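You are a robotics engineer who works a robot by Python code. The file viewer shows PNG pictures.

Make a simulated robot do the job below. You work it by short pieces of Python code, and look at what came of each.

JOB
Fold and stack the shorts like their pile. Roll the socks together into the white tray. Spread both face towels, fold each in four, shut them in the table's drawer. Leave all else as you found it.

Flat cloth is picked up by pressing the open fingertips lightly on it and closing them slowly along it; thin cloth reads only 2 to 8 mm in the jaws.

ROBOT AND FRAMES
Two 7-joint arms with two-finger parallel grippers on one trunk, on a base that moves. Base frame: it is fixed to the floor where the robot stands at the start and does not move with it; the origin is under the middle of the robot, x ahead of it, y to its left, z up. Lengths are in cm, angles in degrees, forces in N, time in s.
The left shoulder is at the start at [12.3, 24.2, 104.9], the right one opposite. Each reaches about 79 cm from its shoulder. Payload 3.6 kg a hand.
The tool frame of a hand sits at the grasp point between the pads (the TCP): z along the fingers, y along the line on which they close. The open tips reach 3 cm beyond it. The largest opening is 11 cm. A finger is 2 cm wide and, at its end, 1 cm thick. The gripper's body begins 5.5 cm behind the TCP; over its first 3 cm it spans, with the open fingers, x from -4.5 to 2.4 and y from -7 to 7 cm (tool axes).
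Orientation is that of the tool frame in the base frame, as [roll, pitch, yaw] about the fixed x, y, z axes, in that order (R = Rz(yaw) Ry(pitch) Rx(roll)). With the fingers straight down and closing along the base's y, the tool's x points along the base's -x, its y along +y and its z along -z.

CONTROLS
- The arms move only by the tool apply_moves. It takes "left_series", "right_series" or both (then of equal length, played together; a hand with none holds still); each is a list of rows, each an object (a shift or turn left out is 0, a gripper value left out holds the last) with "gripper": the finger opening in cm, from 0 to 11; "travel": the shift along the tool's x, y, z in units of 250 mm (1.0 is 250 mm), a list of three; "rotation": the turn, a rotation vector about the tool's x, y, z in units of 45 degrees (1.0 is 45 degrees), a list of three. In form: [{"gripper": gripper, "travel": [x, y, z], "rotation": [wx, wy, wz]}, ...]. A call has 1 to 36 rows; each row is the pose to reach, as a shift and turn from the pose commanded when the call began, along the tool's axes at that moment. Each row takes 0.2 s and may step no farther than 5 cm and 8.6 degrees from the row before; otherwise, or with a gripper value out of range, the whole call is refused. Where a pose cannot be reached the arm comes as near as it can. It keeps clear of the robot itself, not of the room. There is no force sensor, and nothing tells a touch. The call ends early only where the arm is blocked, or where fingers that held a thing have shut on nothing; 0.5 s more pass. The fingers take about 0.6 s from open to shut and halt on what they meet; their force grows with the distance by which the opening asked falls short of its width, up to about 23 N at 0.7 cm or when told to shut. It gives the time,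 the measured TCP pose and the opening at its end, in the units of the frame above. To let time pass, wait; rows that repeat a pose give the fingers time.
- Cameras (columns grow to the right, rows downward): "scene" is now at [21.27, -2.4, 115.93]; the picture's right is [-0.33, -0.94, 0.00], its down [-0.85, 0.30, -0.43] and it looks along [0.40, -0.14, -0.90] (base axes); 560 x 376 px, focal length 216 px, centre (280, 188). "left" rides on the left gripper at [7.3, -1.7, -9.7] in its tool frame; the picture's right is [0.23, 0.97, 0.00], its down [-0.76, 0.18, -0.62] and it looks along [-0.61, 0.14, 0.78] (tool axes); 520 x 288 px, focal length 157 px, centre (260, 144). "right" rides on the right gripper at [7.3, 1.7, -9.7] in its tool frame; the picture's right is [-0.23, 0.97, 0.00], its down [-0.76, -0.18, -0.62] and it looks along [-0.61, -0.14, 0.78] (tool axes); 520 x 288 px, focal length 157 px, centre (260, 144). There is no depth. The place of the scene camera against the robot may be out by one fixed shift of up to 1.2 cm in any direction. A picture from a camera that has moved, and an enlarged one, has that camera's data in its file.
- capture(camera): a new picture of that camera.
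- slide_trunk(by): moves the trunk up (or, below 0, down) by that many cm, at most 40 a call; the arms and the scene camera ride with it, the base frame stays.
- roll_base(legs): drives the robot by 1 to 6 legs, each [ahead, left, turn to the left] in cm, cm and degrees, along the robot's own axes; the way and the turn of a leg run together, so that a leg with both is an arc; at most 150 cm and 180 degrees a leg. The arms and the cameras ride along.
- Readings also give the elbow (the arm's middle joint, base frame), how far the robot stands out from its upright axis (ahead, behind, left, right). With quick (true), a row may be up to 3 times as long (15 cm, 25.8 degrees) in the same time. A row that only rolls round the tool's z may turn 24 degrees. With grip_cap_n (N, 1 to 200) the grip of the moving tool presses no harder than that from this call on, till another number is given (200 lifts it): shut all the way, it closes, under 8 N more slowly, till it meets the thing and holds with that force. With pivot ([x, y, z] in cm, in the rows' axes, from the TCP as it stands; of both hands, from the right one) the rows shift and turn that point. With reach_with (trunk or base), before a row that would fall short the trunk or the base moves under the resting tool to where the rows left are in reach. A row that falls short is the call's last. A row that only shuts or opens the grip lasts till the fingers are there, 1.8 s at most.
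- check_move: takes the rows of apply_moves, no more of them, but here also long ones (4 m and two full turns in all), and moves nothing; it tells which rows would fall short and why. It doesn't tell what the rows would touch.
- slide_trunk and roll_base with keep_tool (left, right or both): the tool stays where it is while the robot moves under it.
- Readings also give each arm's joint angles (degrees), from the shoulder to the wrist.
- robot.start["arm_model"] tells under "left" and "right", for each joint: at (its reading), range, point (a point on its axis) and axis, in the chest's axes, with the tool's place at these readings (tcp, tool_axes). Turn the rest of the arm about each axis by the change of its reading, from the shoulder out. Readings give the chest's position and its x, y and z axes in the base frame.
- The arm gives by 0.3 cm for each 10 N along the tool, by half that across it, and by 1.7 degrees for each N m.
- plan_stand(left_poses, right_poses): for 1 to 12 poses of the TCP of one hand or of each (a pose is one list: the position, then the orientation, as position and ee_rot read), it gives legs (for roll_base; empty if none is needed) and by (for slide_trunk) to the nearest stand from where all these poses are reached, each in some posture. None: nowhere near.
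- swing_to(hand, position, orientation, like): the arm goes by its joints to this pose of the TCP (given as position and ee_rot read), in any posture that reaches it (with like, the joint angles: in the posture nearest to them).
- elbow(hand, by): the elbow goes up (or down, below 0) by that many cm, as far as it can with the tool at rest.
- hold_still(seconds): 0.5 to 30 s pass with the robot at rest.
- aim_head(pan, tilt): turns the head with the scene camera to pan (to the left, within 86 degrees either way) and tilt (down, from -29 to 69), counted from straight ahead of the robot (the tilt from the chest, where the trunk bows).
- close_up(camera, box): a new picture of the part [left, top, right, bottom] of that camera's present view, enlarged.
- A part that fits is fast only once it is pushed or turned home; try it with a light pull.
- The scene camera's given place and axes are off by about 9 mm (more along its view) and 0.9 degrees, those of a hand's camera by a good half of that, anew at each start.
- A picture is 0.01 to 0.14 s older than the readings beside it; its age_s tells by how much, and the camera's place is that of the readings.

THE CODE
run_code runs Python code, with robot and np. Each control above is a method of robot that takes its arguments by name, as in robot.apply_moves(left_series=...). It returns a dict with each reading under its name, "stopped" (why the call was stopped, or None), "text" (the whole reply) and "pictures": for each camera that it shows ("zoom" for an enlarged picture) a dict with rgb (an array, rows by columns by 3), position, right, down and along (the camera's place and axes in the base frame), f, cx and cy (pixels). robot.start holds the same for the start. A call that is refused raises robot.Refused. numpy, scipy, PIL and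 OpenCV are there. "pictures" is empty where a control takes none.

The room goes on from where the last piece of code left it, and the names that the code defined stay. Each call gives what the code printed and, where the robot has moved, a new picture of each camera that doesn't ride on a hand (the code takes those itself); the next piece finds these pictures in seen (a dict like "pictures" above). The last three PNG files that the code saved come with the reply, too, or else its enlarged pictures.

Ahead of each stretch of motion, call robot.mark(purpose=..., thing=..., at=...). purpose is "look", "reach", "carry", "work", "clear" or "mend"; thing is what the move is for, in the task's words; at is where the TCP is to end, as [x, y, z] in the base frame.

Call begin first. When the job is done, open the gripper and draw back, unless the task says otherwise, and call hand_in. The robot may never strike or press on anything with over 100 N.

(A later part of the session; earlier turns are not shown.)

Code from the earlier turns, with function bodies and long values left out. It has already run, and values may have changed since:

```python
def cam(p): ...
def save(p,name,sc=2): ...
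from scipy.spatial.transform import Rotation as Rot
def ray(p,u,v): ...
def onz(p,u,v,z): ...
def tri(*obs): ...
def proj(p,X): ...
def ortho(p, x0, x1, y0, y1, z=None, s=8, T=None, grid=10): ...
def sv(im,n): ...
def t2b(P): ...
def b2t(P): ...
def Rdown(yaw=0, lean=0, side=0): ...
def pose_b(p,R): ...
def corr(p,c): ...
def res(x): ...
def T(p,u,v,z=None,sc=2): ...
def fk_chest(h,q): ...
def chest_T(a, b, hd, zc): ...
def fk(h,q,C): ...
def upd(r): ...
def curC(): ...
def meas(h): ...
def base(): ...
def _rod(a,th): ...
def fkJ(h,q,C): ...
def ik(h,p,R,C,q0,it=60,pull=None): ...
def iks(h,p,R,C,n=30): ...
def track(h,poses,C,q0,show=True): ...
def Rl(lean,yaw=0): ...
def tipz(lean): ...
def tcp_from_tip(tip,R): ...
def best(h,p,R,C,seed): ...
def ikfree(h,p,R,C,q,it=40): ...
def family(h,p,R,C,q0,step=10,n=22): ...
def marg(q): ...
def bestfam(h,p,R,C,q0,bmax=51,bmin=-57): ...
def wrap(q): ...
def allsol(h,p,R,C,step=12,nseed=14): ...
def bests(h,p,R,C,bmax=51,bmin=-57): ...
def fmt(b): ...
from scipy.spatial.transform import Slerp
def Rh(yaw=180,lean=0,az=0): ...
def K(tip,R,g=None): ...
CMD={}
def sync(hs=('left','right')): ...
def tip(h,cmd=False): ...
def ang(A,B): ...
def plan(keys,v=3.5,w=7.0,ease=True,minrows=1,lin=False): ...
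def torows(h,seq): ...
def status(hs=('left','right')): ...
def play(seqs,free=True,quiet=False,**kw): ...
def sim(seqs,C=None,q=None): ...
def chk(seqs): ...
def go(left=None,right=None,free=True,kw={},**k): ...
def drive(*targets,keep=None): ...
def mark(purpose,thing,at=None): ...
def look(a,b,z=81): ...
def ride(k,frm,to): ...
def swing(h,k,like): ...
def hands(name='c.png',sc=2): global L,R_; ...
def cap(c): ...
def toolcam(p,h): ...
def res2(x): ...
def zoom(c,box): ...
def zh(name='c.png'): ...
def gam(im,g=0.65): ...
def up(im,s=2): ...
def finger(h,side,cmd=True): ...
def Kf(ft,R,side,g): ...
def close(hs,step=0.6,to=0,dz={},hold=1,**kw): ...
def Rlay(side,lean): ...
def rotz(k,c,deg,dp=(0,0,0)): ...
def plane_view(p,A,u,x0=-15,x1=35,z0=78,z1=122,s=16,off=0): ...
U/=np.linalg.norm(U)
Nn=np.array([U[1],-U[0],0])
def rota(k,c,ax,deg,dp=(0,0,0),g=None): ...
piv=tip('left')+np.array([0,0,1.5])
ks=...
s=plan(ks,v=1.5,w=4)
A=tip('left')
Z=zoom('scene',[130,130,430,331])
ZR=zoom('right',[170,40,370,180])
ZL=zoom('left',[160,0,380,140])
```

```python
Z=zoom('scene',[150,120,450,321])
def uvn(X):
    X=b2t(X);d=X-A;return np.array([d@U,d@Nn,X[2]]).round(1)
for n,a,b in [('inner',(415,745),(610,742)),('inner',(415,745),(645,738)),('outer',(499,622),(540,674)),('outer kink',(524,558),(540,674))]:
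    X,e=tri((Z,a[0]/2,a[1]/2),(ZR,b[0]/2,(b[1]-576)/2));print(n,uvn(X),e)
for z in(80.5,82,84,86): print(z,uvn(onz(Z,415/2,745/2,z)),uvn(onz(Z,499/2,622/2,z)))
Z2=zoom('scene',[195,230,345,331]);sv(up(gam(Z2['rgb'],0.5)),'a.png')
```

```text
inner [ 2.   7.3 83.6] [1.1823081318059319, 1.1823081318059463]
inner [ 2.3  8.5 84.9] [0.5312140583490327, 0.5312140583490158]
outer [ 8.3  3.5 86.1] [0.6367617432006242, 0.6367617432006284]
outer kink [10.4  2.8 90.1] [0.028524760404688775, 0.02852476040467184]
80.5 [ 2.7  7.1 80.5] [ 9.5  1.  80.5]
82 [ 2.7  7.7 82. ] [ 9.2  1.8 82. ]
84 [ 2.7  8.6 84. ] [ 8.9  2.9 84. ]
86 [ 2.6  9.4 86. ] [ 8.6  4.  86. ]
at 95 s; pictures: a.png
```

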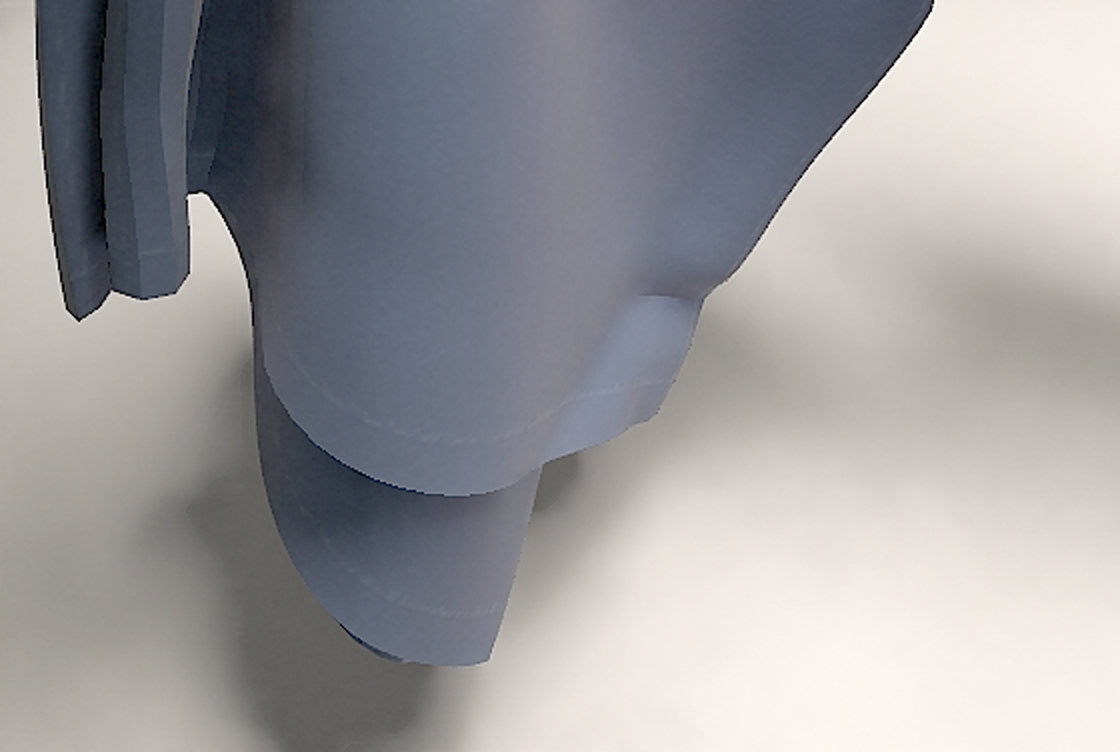

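```python
piv=tip('left')+np.array([0,0,1.5])
ks=dict(right=[rota(CMD['right'],piv,Nn,-a) for a in (11,22)])
s=plan(ks,v=1.5,w=4);sim(s);chk(s)
play(s)
Z=zoom('scene',[130,130,430,331]);sv(up(gam(Z['rgb'],0.5)),'a.png')
ZR=zoom('right',[150,20,390,153]);ZL=zoom('left',[160,0,380,140]);sv(np.vstack([up(gam(ZL['rgb'])),up(gam(ZR['rgb']))]),'c.png')
```

```text
right 0 [ 57.  22. 108.] [ 108.   35.  -83.   93.  142. -101.   -9.] err0.0 elb [ 62. -12. 119.]
   right 1 [ 57.  22. 107.] [105.  35. -81.  94. 141. -98. -11.] err0.0 elb [ 62. -12. 118.]
   right 2 [ 56.  23. 106.] [102.  36. -80.  95. 139. -94. -13.] err0.0 elb [ 62. -13. 117.]
   right 3 [ 56.  23. 105.] [ 98.  37. -78.  96. 138. -90. -16.] err0.0 elb [ 62. -13. 115.]
   right 4 [ 55.  24. 104.] [ 95.  37. -76.  96. 137. -86. -18.] err0.0 elb [ 62. -13. 113.]
   right 5 [ 54.  24. 103.] [ 92.  37. -75.  96. 136. -83. -21.] err0.0 elb [ 62. -13. 112.]
   right 6 [ 54.  25. 103.] [ 91.  37. -74.  96. 135. -81. -22.] err0.0 elb [ 62. -13. 112.]
   right max elbow b -12 min -13, minz 112 maxerr 0.0 minmarg 22
every row is in reach
rows 7 t 97.2
  right tip [ 52.76  26.29 100.57] d [0.03 0.04 0.08] dR0.2 w 0.44 elb [ 62. -13. 112.] q [90, 37, -74, 96, 135, -81, -21]
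at 98 s; pictures: scene, a.png, c.png
```

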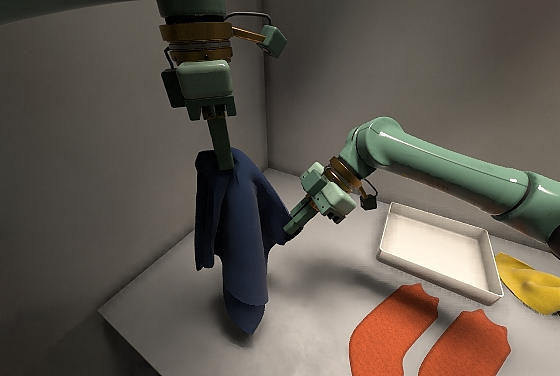

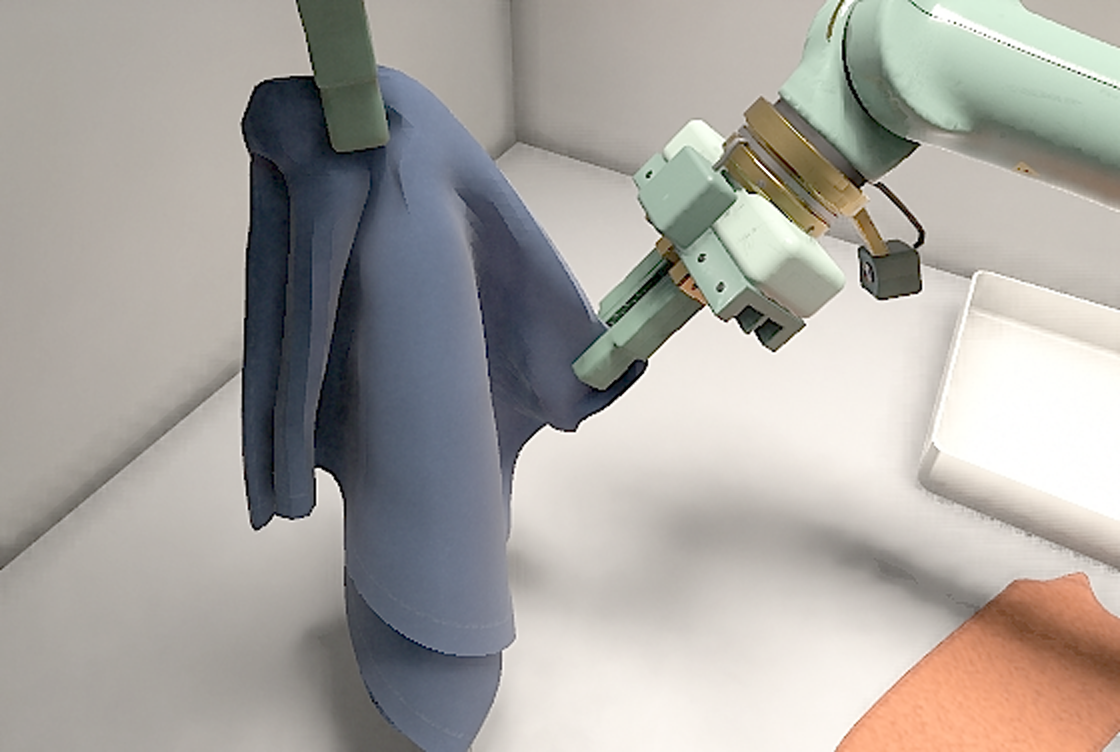

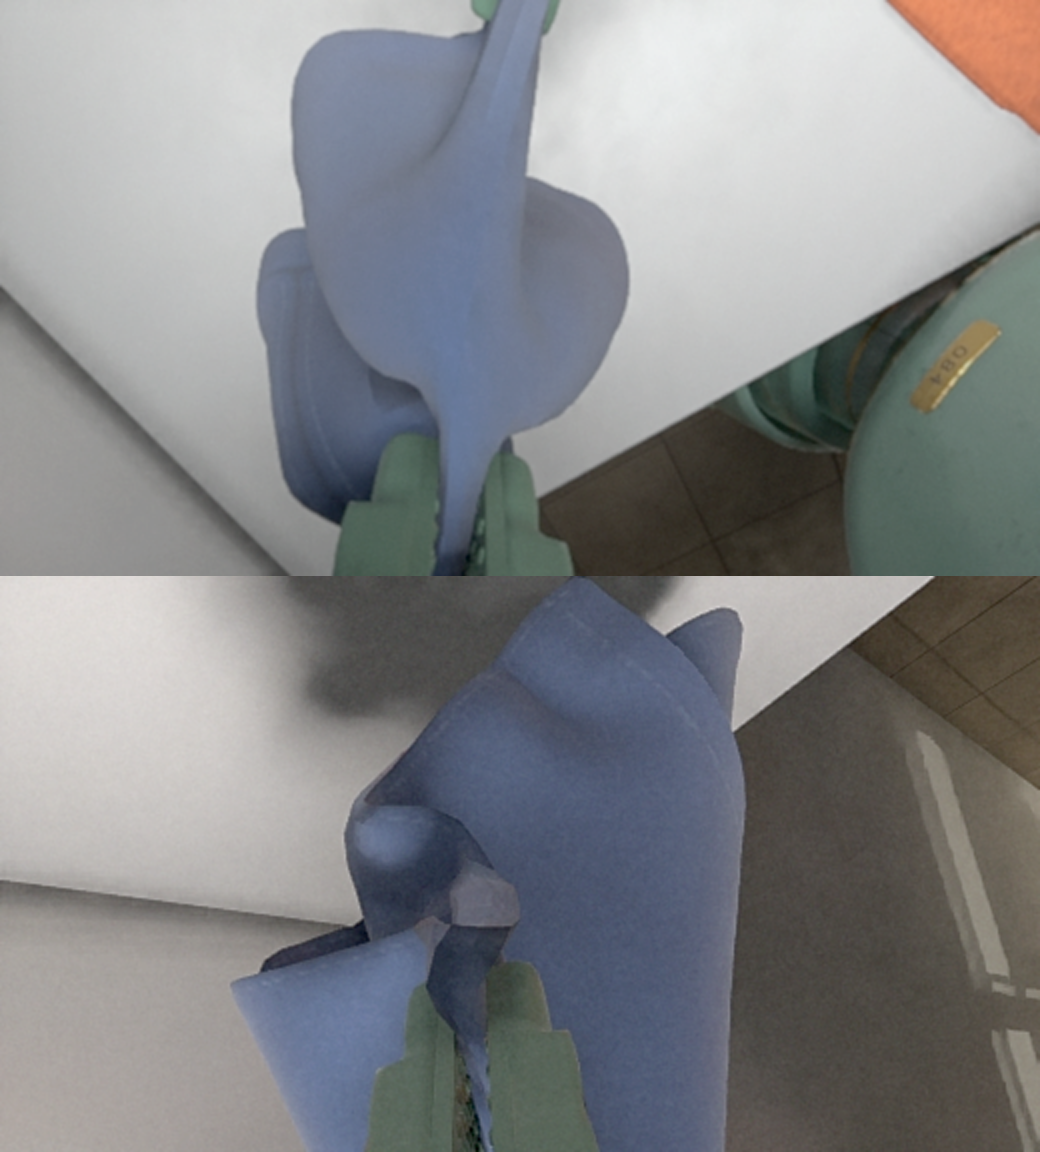

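```python
ks=dict(right=[rota(CMD['right'],piv,Nn,-a) for a in (9,18)])
s=plan(ks,v=1.5,w=4);sim(s);chk(s)
play(s)
def views():
    global Z,ZL,ZR
    Z=zoom('scene',[110,130,440,352]);sv(up(gam(Z['rgb'],0.5)),'a.png')
    ZR=zoom('right',[110,0,410,166]);ZL=zoom('left',[150,0,390,140]);sv(np.vstack([up(gam(ZL['rgb'])),up(gam(ZR['rgb']))]),'c.png')
views()
```

```text
right 0 [ 54.  25. 102.] [ 89.  36. -73.  96. 135. -80. -23.] err0.0 elb [ 62. -13. 111.]
   right 1 [ 53.  26. 102.] [ 86.  36. -72.  96. 134. -77. -25.] err0.0 elb [ 61. -13. 110.]
   right 2 [ 52.  27. 101.] [ 83.  35. -70.  96. 134. -74. -28.] err0.0 elb [ 61. -13. 108.]
   right 3 [ 52.  27. 101.] [ 80.  34. -69.  96. 134. -71. -31.] err0.0 elb [ 61. -12. 107.]
   right 4 [ 51.  28. 100.] [ 77.  33. -68.  95. 134. -68. -34.] err0.0 elb [ 60. -12. 106.]
   right 5 [ 51.  28. 100.] [ 76.  33. -67.  95. 134. -67. -35.] err0.0 elb [ 60. -12. 105.]
   right max elbow b -12 min -13, minz 105 maxerr 0.0 minmarg 29
every row is in reach
rows 6 t 99.7
  right tip [48.85 30.26 98.41] d [ 0.07 -0.08 -0.03] dR0.3 w 0.44 elb [ 60. -12. 105.] q [76, 33, -68, 96, 134, -66, -36]
at 100 s; pictures: scene, a.png, c.png
```

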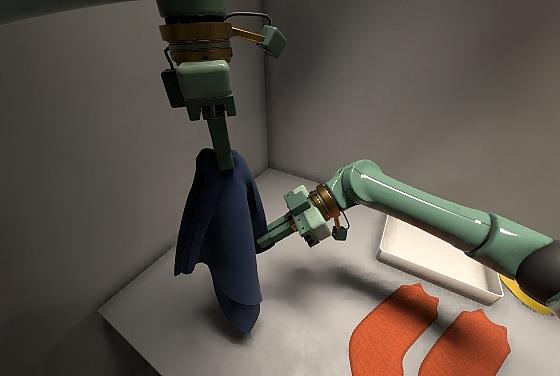

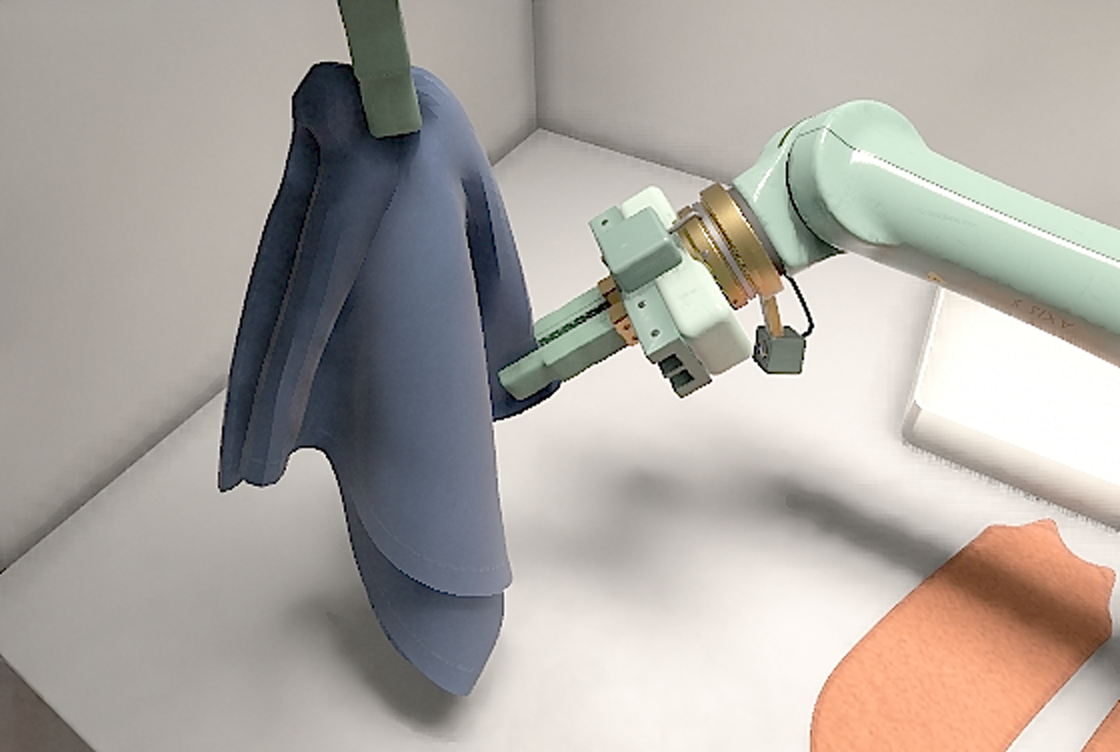

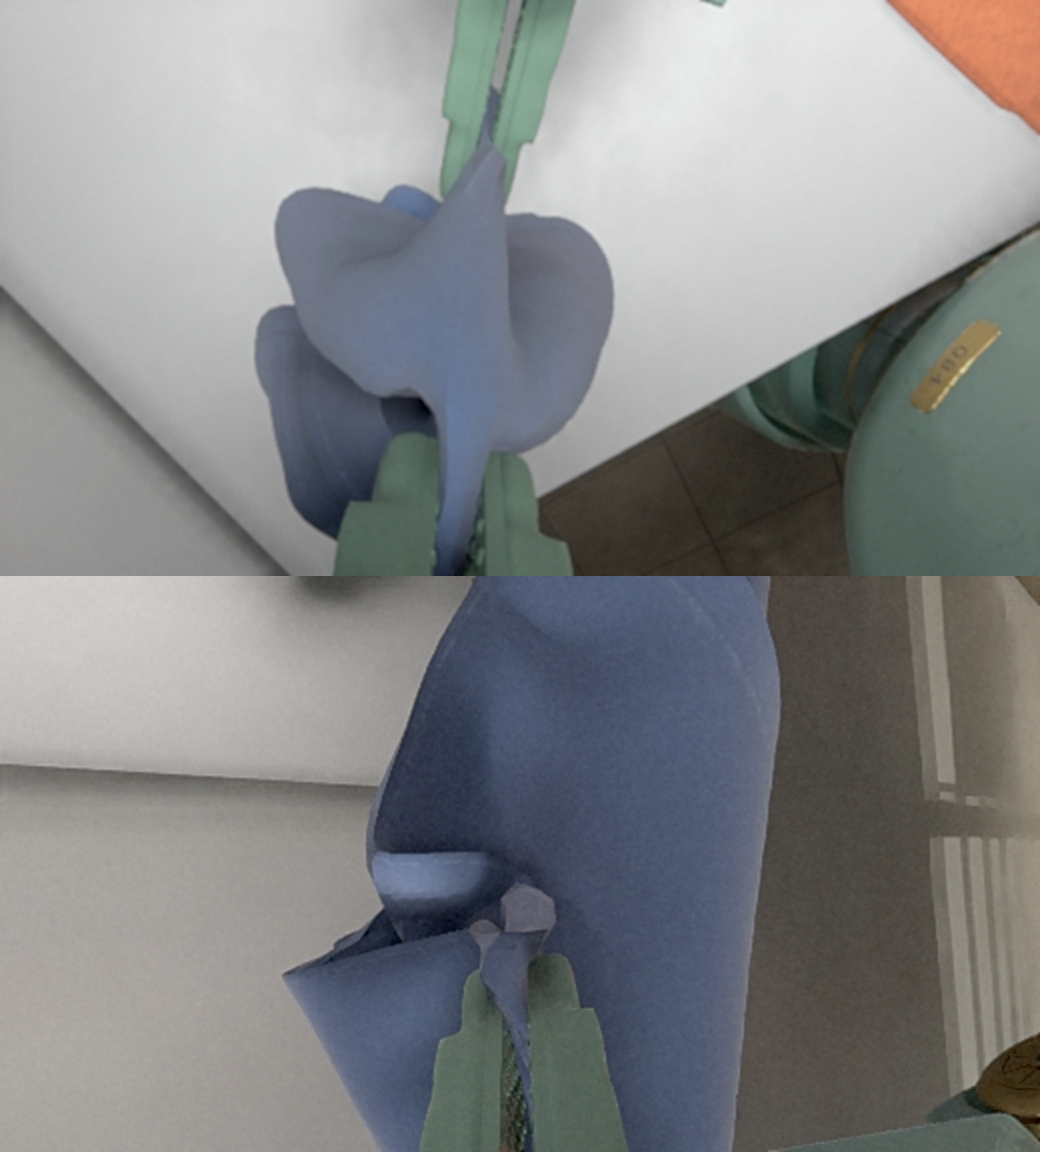

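```python
mark('mend','shorts',[52,12,103])
p,R=CMD['right']
k1=(p-0.3*R[:,2],R,2.5);k2=(p-7*R[:,2],R,4)
Rv=Rot.from_rotvec(np.radians(-20)*Nn).as_matrix()@R
k3=(p-7*R[:,2]+5*U+np.array([0,0,-2]),Rv,5)
s=plan(dict(right=[k1,k2,k3]),v=[0.3,2,3]);sim(s);play(s)
views()
```

```text
right 0 [ 51.  28. 100.] [ 76.  33. -68.  95. 134. -66. -36.] err0.0 elb [ 60. -12. 105.]
   right 1 [ 51.  28. 100.] [ 77.  34. -68.  95. 135. -67. -36.] err0.0 elb [ 60. -12. 105.]
   right 2 [ 52.  27. 101.] [ 77.  35. -67.  96. 137. -68. -36.] err0.0 elb [ 60. -13. 106.]
   right 4 [ 55.  24. 103.] [ 79.  40. -65.  95. 143. -74. -36.] err0.0 elb [ 61. -16. 107.]
   right 5 [ 56.  23. 103.] [ 75.  42. -62.  94. 148. -74. -42.] err0.0 elb [ 60. -17. 106.]
   right 6 [ 57.  22. 103.] [ 70.  43. -58.  92. 155. -76. -49.] err0.0 elb [ 60. -18. 104.]
   right 8 [ 58.  20. 101.] [ 64.  43. -54.  87. 163. -79. -57.] err0.0 elb [ 59. -19. 102.]
   right max elbow b -12 min -19, minz 102 maxerr 0.0 minmarg 1
rows 9 t 102.8
  right tip [ 56.36  22.53 100.79] d [-0.01 -0.   -0.01] dR0.3 w 4.86 elb [ 58. -18. 101.] q [60, 41, -47, 87, 159, -83, -52]
at 103 s; pictures: scene, a.png, c.png
```

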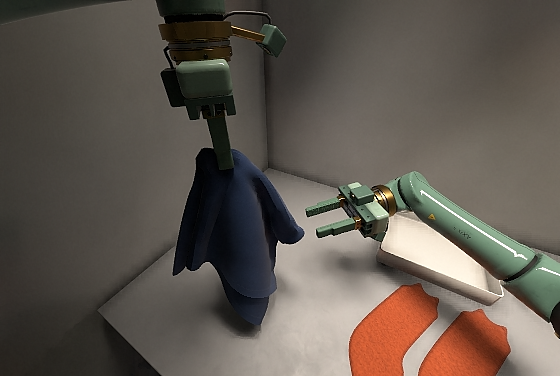

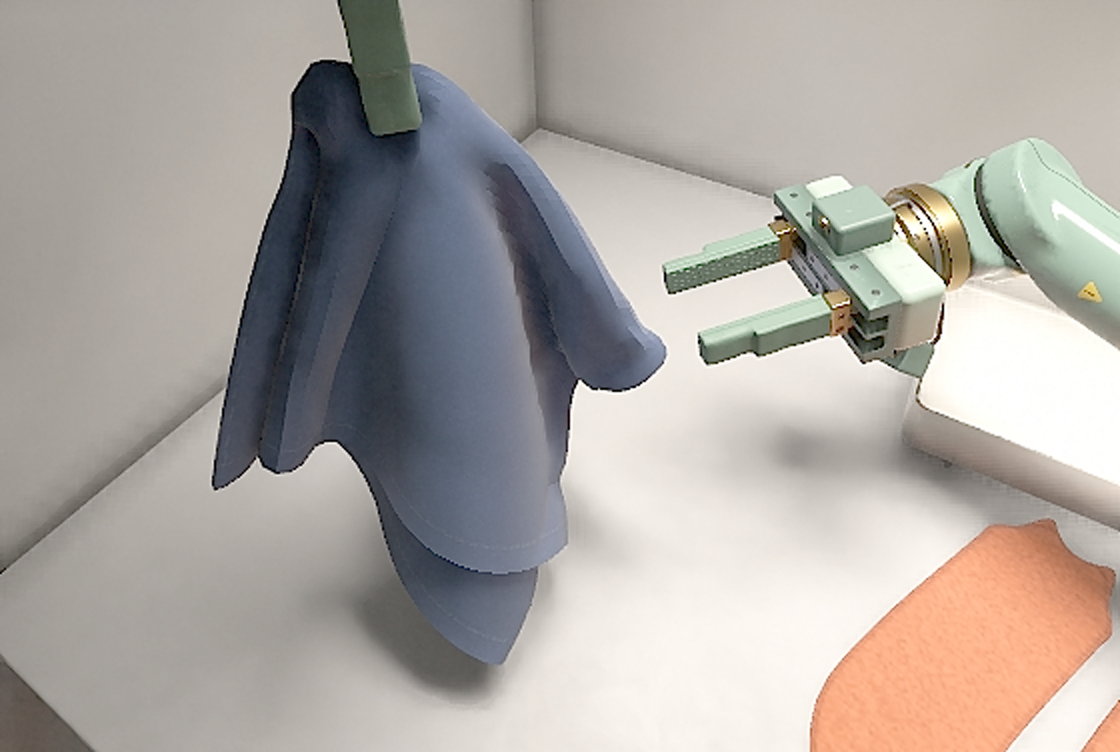

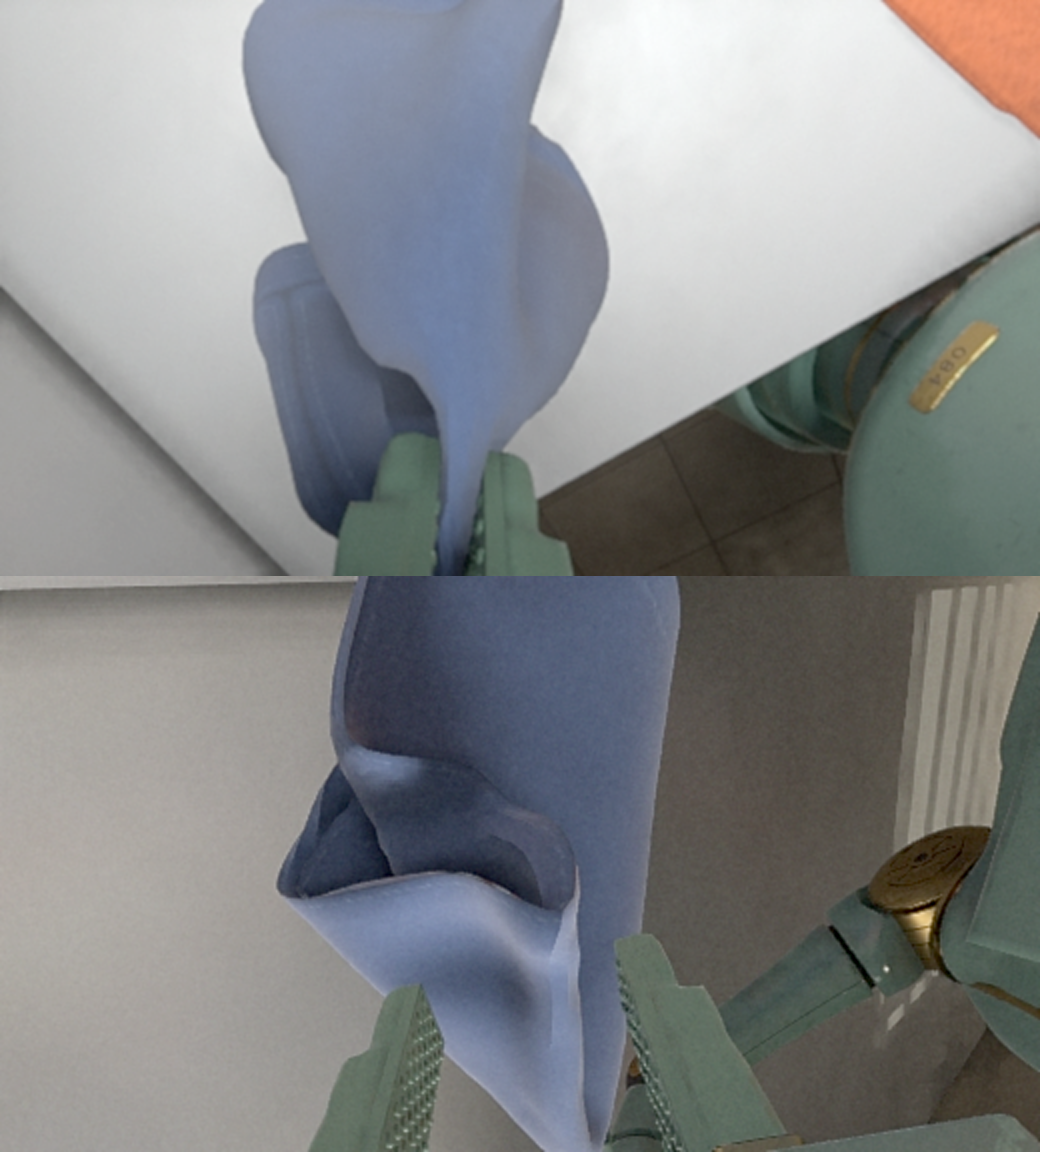

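```python
mark('mend','shorts',[46,33,119])
c=tip('left')
ks=dict(left=[rotz(CMD['left'],c,a) for a in(80,160)],right=[(CMD['right'][0]+3*U,CMD['right'][1],5),(CMD['right'][0]+5*U+np.array([0,0,-2]),CMD['right'][1],5)])
s=plan(ks,v=2.5,w=7.5);sim(s);play(s)
views();hands('b.png')
```

```text
left 0 [ 46.  33. 119.] [ 132.   19.  -93.   83. -102.  122.  -53.] err0.0 elb [ 20.  46. 131.]
   left 3 [ 46.  33. 119.] [ 131.   19.  -92.   83. -104.  123.  -32.] err0.0 elb [ 20.  46. 131.]
   left 7 [ 46.  33. 119.] [ 131.   19.  -91.   84. -107.  125.   -2.] err0.0 elb [ 20.  46. 131.]
   left 11 [ 46.  33. 119.] [ 130.   18.  -89.   84. -110.  127.   27.] err0.0 elb [ 21.  46. 130.]
   left 14 [ 46.  33. 119.] [ 129.   18.  -88.   83. -112.  130.   48.] err0.0 elb [ 21.  46. 130.]
   left 18 [ 46.  33. 119.] [ 127.   17.  -86.   82. -116.  133.   76.] err0.0 elb [ 22.  46. 130.]
   left 22 [ 46.  33. 119.] [ 126.   16.  -85.   81. -119.  137.   98.] err0.0 elb [ 22.  46. 129.]
   left max elbow b 46 min 46, minz 129 maxerr 0.0 minmarg 27
   right 0 [ 59.  20. 101.] [ 60.  41. -47.  87. 159. -83. -52.] err0.0 elb [ 58. -18. 101.]
   right 3 [ 59.  20. 101.] [ 60.  41. -47.  86. 161. -84. -52.] err0.0 elb [ 58. -19. 101.]
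   right 7 [ 60.  19. 101.] [ 60.  42. -46.  85. 162. -86. -52.] err0.0 elb [ 58. -19. 101.]
   right 11 [ 61.  18. 101.] [ 59.  42. -45.  84. 163. -89. -51.] err0.0 elb [ 58. -19. 101.]
   right 14 [ 61.  18. 101.] [ 58.  42. -43.  83. 163. -91. -51.] err0.0 elb [ 58. -19. 101.]
   right 18 [ 62.  17. 100.] [ 57.  41. -42.  81. 163. -93. -51.] err0.0 elb [ 58. -19. 100.]
   right 22 [62. 17. 99.] [ 56.  41. -41.  80. 163. -95. -51.] err0.0 elb [ 57. -19. 100.]
   right max elbow b -18 min -19, minz 100 maxerr 0.0 minmarg 1
rows 23 t 108.3
  left tip [ 46.09  33.06 115.98] d [ 0.08 -0.    0.07] dR0.6 w 0.65 elb [ 22.  46. 129.] q [126, 16, -84, 82, -120, 137, 98]
  right tip [59.83 19.03 98.75] d [-0.04  0.07 -0.03] dR0.2 w 4.86 elb [ 56. -18.  98.] q [52, 37, -32, 80, 158, -100, -45]
at 109 s; pictures: scene, a.png, c.png, b.png
```

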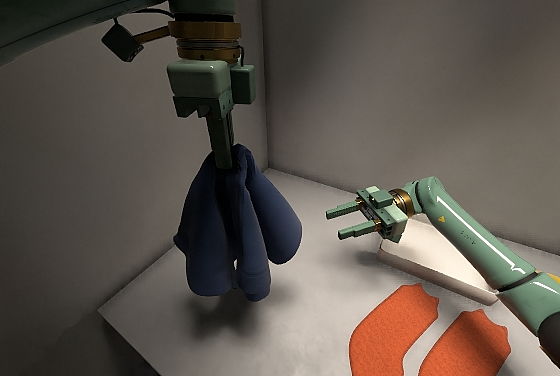

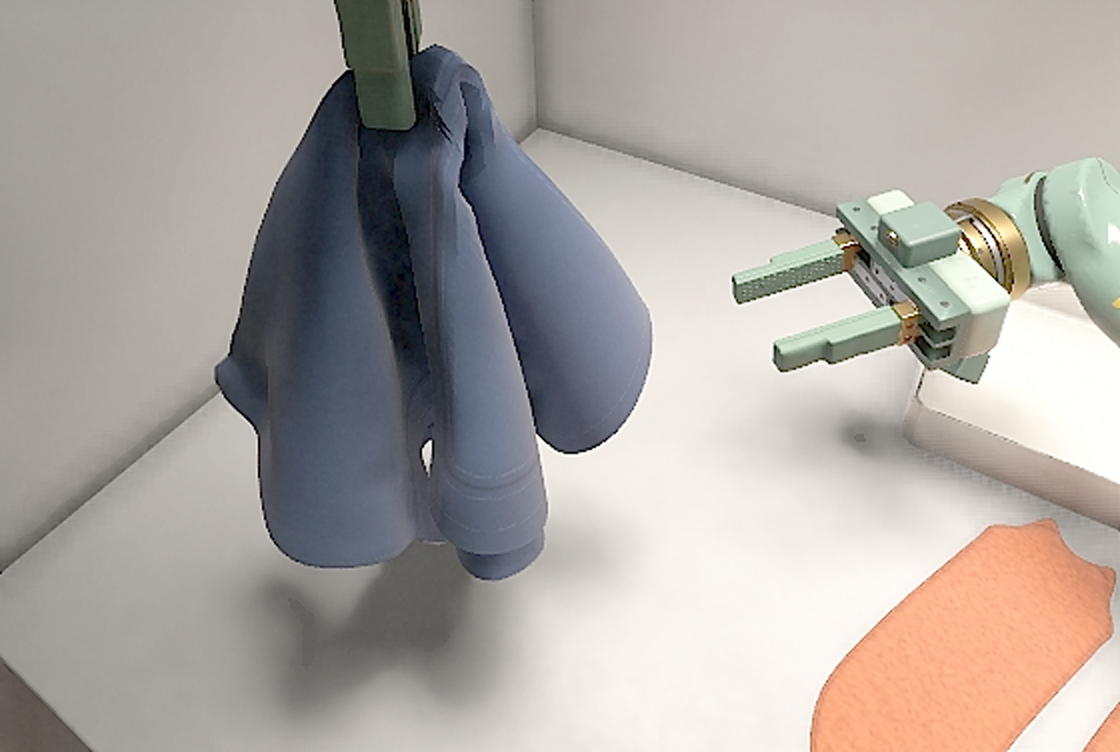

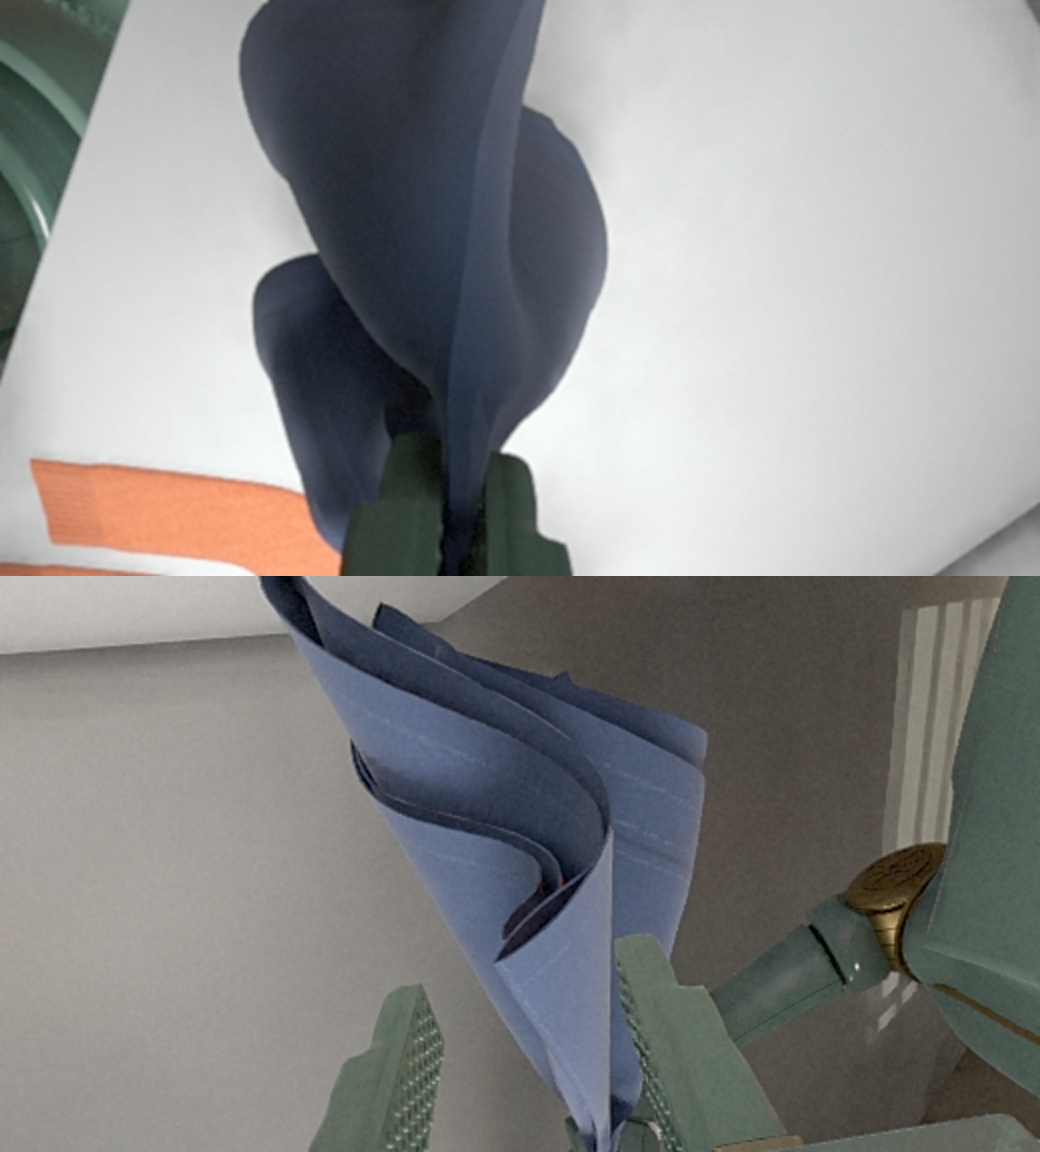

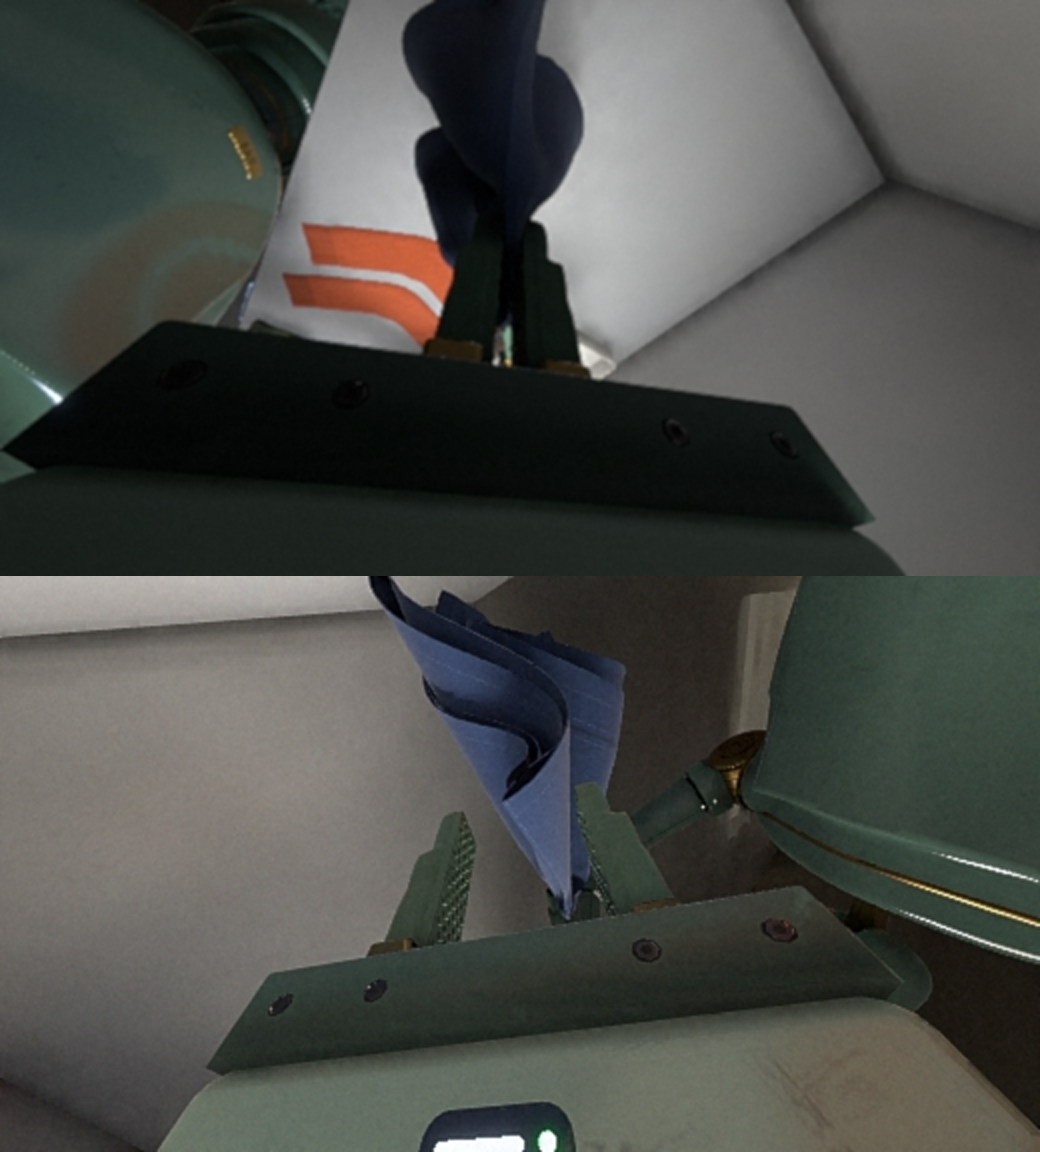

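```python
A=tip('left')
def epi(pa,ua,pb,dists,sa=2,sb=2):
    o,d=ray(pa,ua[0]/sa,ua[1]/sa)
    for t in dists: X=o+t*d;print('  ',t,uvn(X),(proj(pb,X)*sb).round(0))
for n,uv in [('inner corner',(497,962-576)),('outer corner',(505,938-576)),('inner bend',(608,830-576)),('outer bend',(555,885-576))]:
    print(n);epi(ZR,uv,Z,[17,19,21,23,25,27])
Z2=zoom('scene',[230,190,330,290]);sv(up(gam(Z2['rgb'],0.5)),'a.png')
ZR2=zoom('right',[215,60,315,150]);sv(up(gam(ZR2['rgb'],0.6)),'c.png')
```

```text
inner corner
   17 [16.8 -0.7 98.6] [698. 319.]
   19 [14.9 -0.9 99.1] [669. 315.]
   21 [13.  -1.2 99.7] [638. 311.]
   23 [ 11.1  -1.5 100.3] [608. 307.]
   25 [  9.2  -1.7 100.8] [576. 302.]
   27 [  7.3  -2.  101.4] [544. 298.]
outer corner
   17 [16.6 -0.3 98. ] [696. 331.]
   19 [14.7 -0.5 98.5] [667. 328.]
   21 [12.7 -0.7 99. ] [636. 326.]
   23 [10.8 -0.9 99.5] [605. 323.]
   25 [  8.9  -1.2 100. ] [573. 320.]
   27 [  7.   -1.4 100.5] [541. 318.]
inner bend
   17 [16.1  3.2 95.7] [708. 399.]
   19 [14.2  3.4 96. ] [678. 406.]
   21 [12.2  3.6 96.2] [648. 413.]
   23 [10.2  3.8 96.5] [617. 420.]
   25 [ 8.2  4.  96.7] [584. 428.]
   27 [ 6.3  4.2 96.9] [551. 435.]
outer bend
   17 [16.2  1.5 96.9] [700. 365.]
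   19 [14.3  1.5 97.2] [670. 367.]
   21 [12.3  1.5 97.6] [639. 369.]
   23 [10.3  1.4 98. ] [608. 371.]
   25 [ 8.4  1.4 98.3] [575. 373.]
   27 [ 6.4  1.4 98.7] [542. 376.]
at 110 s; pictures: a.png, c.png
```

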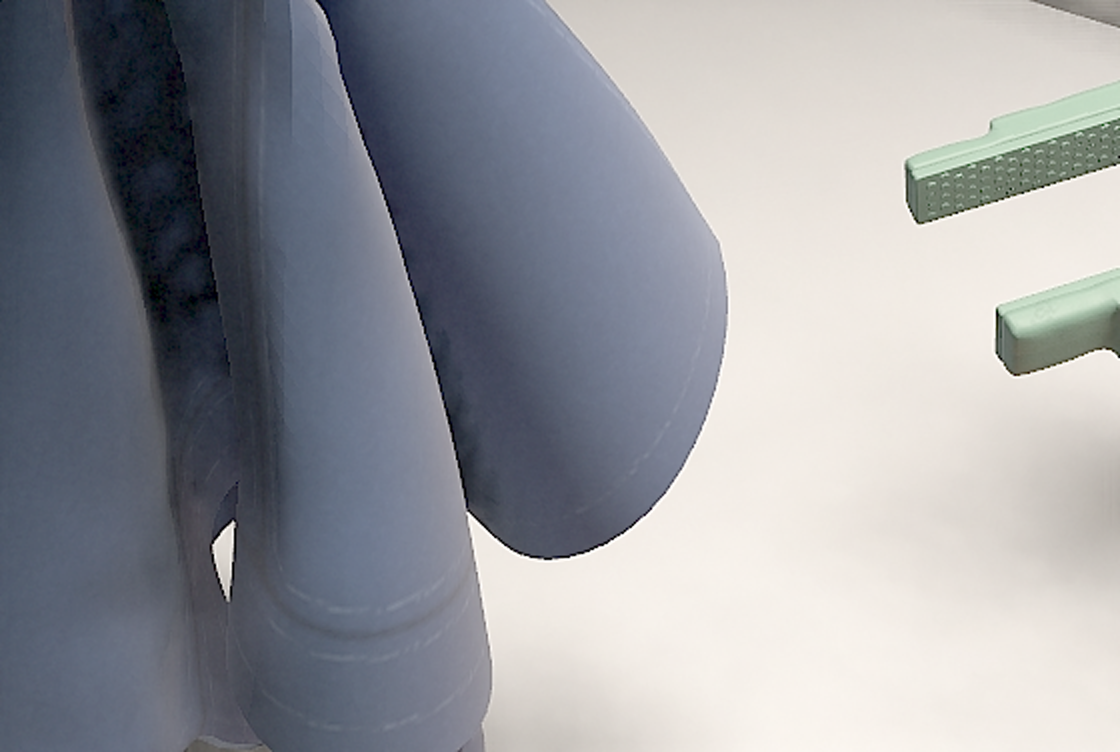

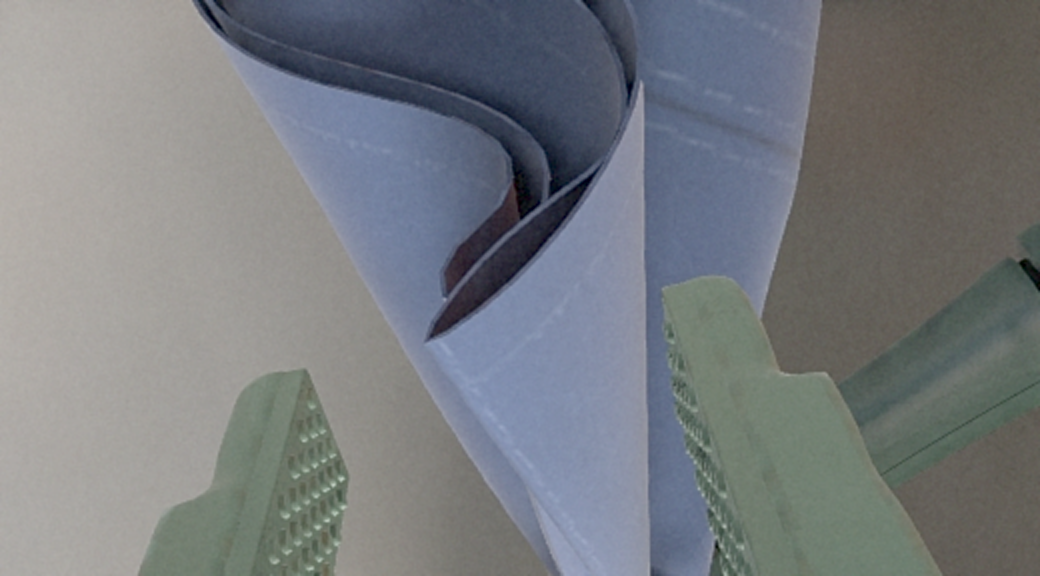

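```python
def UVN(v): return v[0]*U+v[1]*Nn+np.array([0,0,v[2]])
def frame(zt,yt):
    z=np.array(zt,float);z/=np.linalg.norm(z);y=np.array(yt,float);y-=z*(y@z);y/=np.linalg.norm(y);return np.stack([np.cross(y,z),y,z],1)
A0=np.array([A[0],A[1],0.])
Rz=Rot.from_euler('z',-75,degrees=True).as_matrix()
corner=A0+Rz@UVN([13.5,-1,99.4]);el=Rz@UVN([0.62,-0.055,-0.78]);ew=Rz@UVN([-0.33,0.88,-0.33]);en=np.cross(el,ew);en/=np.linalg.norm(en)
Rg=frame(ew,en)
if Rg[:,1]@CMD['right'][1][:,1]<0: Rg=frame(ew,-en)
print(corner,el,ew,en,ang(Rg,CMD['right'][1]))
pre=K(corner-1.8*el-5*ew,Rg,4.5)
c=tip('left')
ks=dict(left=[rotz(CMD['left'],c,a) for a in(-45,-75)],right=[((CMD['right'][0]+pre[0])/2+3*U,Slerp([0,1],Rot.from_matrix([CMD['right'][1],Rg]))(0.5).as_matrix(),4.5),pre])
s=plan(ks,v=2.5,w=7);sim(s);chk(s)
```

```text
[40.15 20.9  99.4 ] [-0.27 -0.56 -0.78] [-0.59  0.73 -0.33] [ 0.76  0.38 -0.53] 37.40847181939237
   left 0 [ 46.  33. 119.] [ 126.   17.  -84.   82. -120.  137.   96.] err0.0 elb [ 22.  46. 129.]
   left 2 [ 46.  33. 119.] [ 127.   17.  -85.   82. -118.  135.   85.] err0.0 elb [ 22.  46. 129.]
   left 4 [ 46.  33. 119.] [ 127.   17.  -86.   82. -116.  133.   73.] err0.0 elb [ 22.  46. 129.]
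   left 6 [ 46.  33. 119.] [ 128.   18.  -87.   83. -114.  131.   61.] err0.0 elb [ 21.  46. 130.]
   left 8 [ 46.  33. 119.] [ 128.   18.  -87.   83. -113.  130.   48.] err0.0 elb [ 21.  46. 130.]
   left 10 [ 46.  33. 119.] [ 129.   18.  -88.   83. -111.  128.   36.] err0.0 elb [ 21.  46. 130.]
   left 12 [ 46.  33. 119.] [ 129.   18.  -89.   83. -110.  127.   28.] err0.0 elb [ 21.  46. 130.]
   left max elbow b 46 min 46, minz 129 maxerr 0.0 minmarg 27
   right 0 [62. 17. 99.] [  52.   38.  -32.   81.  159. -100.  -44.] err0.0 elb [ 56. -19.  98.]
   right 2 [ 61.  15. 100.] [ 50.  41. -32.  87. 158. -96. -39.] err0.0 elb [ 56. -21.  98.]
   right 4 [ 59.  15. 100.] [ 48.  45. -32.  94. 155. -90. -34.] err0.0 elb [ 56. -23.  98.]
   right 6 [ 57.  14. 101.] [ 46.  48. -32. 102. 152. -83. -27.] err0.0 elb [ 55. -24.  99.]
   right 8 [ 53.  15. 102.] [ 46.  51. -34. 111. 146. -75. -18.] err0.0 elb [ 55. -26. 100.]
   right 10 [ 49.  15. 103.] [ 48.  53. -39. 122. 137. -66.  -4.] err0.0 elb [ 56. -26. 100.]
   right 12 [ 45.  16. 103.] [ 51.  52. -43. 128. 129. -60.   8.] err0.0 elb [ 56. -25. 101.]
   right max elbow b -19 min -26, minz 98 maxerr 0.0 minmarg 5
every row is in reach
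at 110 s; pictures: scene
```

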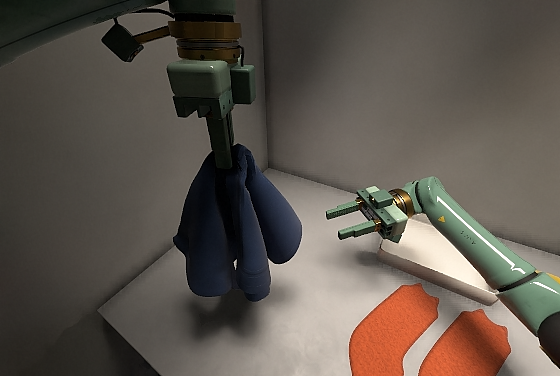

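```python
mark('mend','shorts',pre[0])
play(s)
Z=zoom('scene',[170,170,410,331]);sv(up(gam(Z['rgb'],0.5)),'a.png')
ZR=zoom('right',[150,20,390,153]);sv(up(gam(ZR['rgb'],0.6)),'c.png')
```

```text
rows 13 t 113.2
  left tip [ 46.02  33.09 115.91] d [-0.05  0.04 -0.07] dR0.5 w 0.61 elb [ 21.  46. 130.] q [129, 18, -88, 83, -110, 128, 28]
  right tip [ 43.6   18.31 102.43] d [ 0.01  0.04 -0.02] dR0.1 w 4.56 elb [ 56. -25. 101.] q [50, 52, -42, 128, 128, -61, 8]
at 114 s; pictures: scene, a.png, c.png
```

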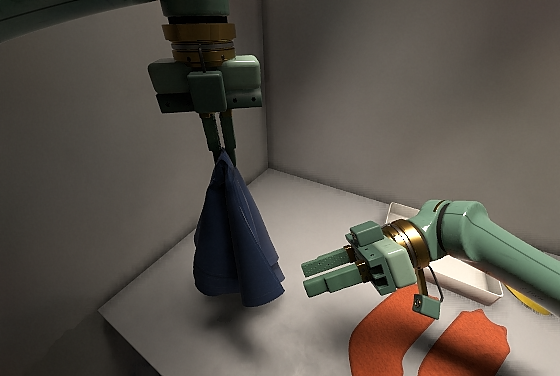

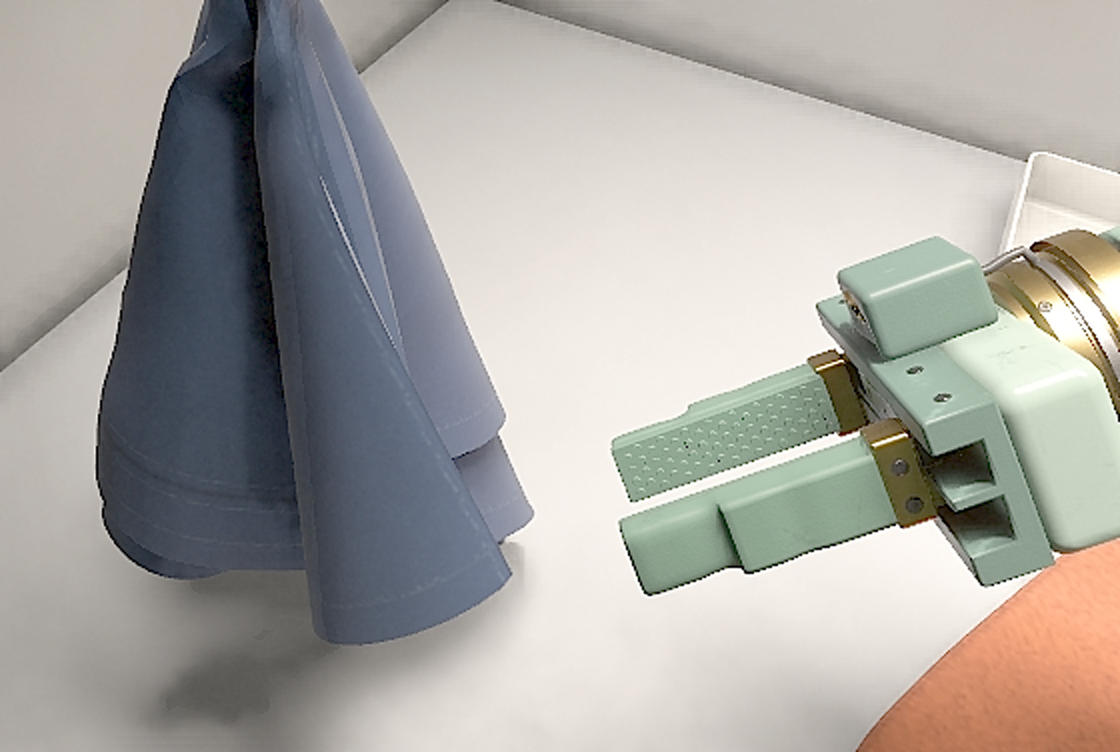

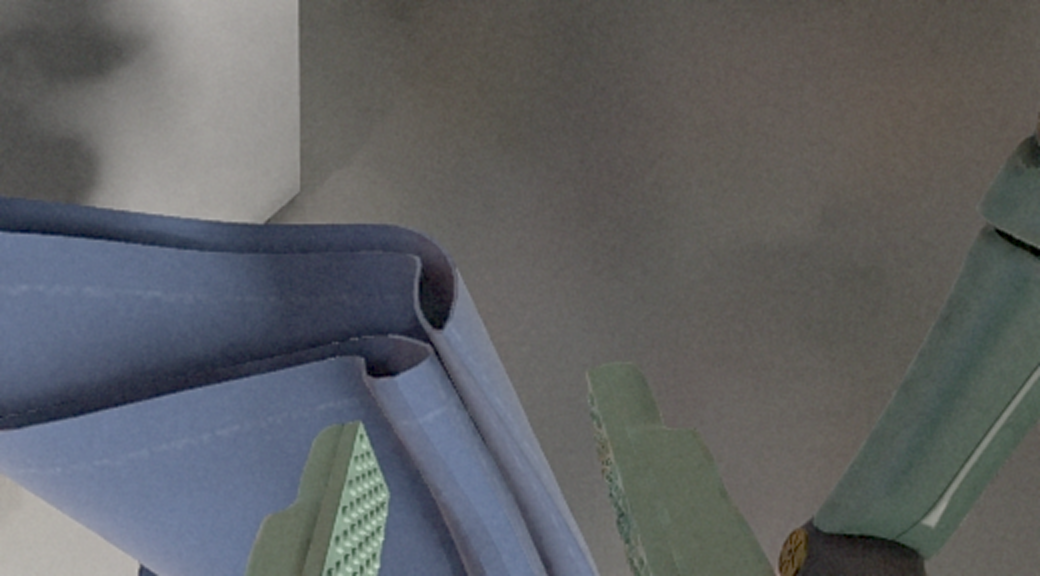

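```python
def intool(h,X):
    p,R=meas(h);return R.T@(b2t(X)-p)
X,e=tri((Z,512/2,575/2),(ZR,440/2,330/2));print('inner',intool('right',X),e,b2t(X))
X2,e=tri((Z,330/2,642/2),(ZR,455/2,268/2));print('inner bend',intool('right',X2),e)
for n,uv in [('outer c',(395,376)),('outer far side',(368,372)),('outer bend',(360,357)),('outer hem',(200,392)),('inner seam up',(560,545)),('outer seam up',(490,560))]:
    o,d=ray(ZR,uv[0]/2,uv[1]/2);print(n,[intool('right',o+t*d).round(1).tolist() for t in(17,18.5,20,21.5)])
print(np.linalg.norm(X-ZR['position']))
```

```text
inner [ 1.34 -0.4   6.65] [0.2502456802263437, 0.2502456802263551] [41.38 20.37 99.97]
inner bend [ 1.05 -0.04 12.85] [0.49656295308109455, 0.49656295308107984]
outer c [[0.5, -1.8, 5.9], [-0.0, -2.1, 7.3], [-0.6, -2.4, 8.6], [-1.2, -2.7, 10.0]]
outer far side [[0.8, -2.4, 5.9], [0.2, -2.7, 7.2], [-0.3, -3.1, 8.6], [-0.9, -3.4, 9.9]]
outer bend [[1.2, -2.5, 6.0], [0.6, -2.8, 7.4], [0.1, -3.2, 8.7], [-0.4, -3.5, 10.1]]
outer hem [[1.7, -6.0, 4.9], [1.2, -6.6, 6.1], [0.7, -7.3, 7.4], [0.2, -8.0, 8.6]]
inner seam up [[-3.8, 1.3, 3.6], [-4.7, 1.3, 4.8], [-5.7, 1.3, 5.9], [-6.6, 1.2, 7.1]]
outer seam up [[-3.7, -0.5, 3.5], [-4.7, -0.6, 4.7], [-5.6, -0.8, 5.8], [-6.6, -1.0, 6.9]]
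17.177082712657988
at 114 s; pictures: none, as the robot has not moved
```

```python
def trel(h,d,g=None,R=None):
    p,R0=CMD[h];return (p+R0@np.array(d,float),R0 if R is None else R,g)
k1=trel('right',[-1.2,-1.4,2],5.2);k2=trel('right',[-1.2,-1.4,6.3],5.2)
mark('mend','shorts',k2[0])
go(right=[k1,k2],v=1.5)
ZR=zoom('right',[150,20,390,153]);a=up(gam(ZR['rgb'],0.6))
Z=zoom('scene',[170,170,410,331]);sv(up(gam(Z['rgb'],0.5)),'a.png');sv(a,'c.png')
```

```text
rows 7 t 115.3
  right tip [ 41.21  24.11 100.53] d [-0.03 -0.02 -0.  ] dR0.4 w 5.17 elb [ 56. -19.  98.] q [54, 41, -50, 124, 115, -58, 14]
at 115 s; pictures: scene, a.png, c.png
```

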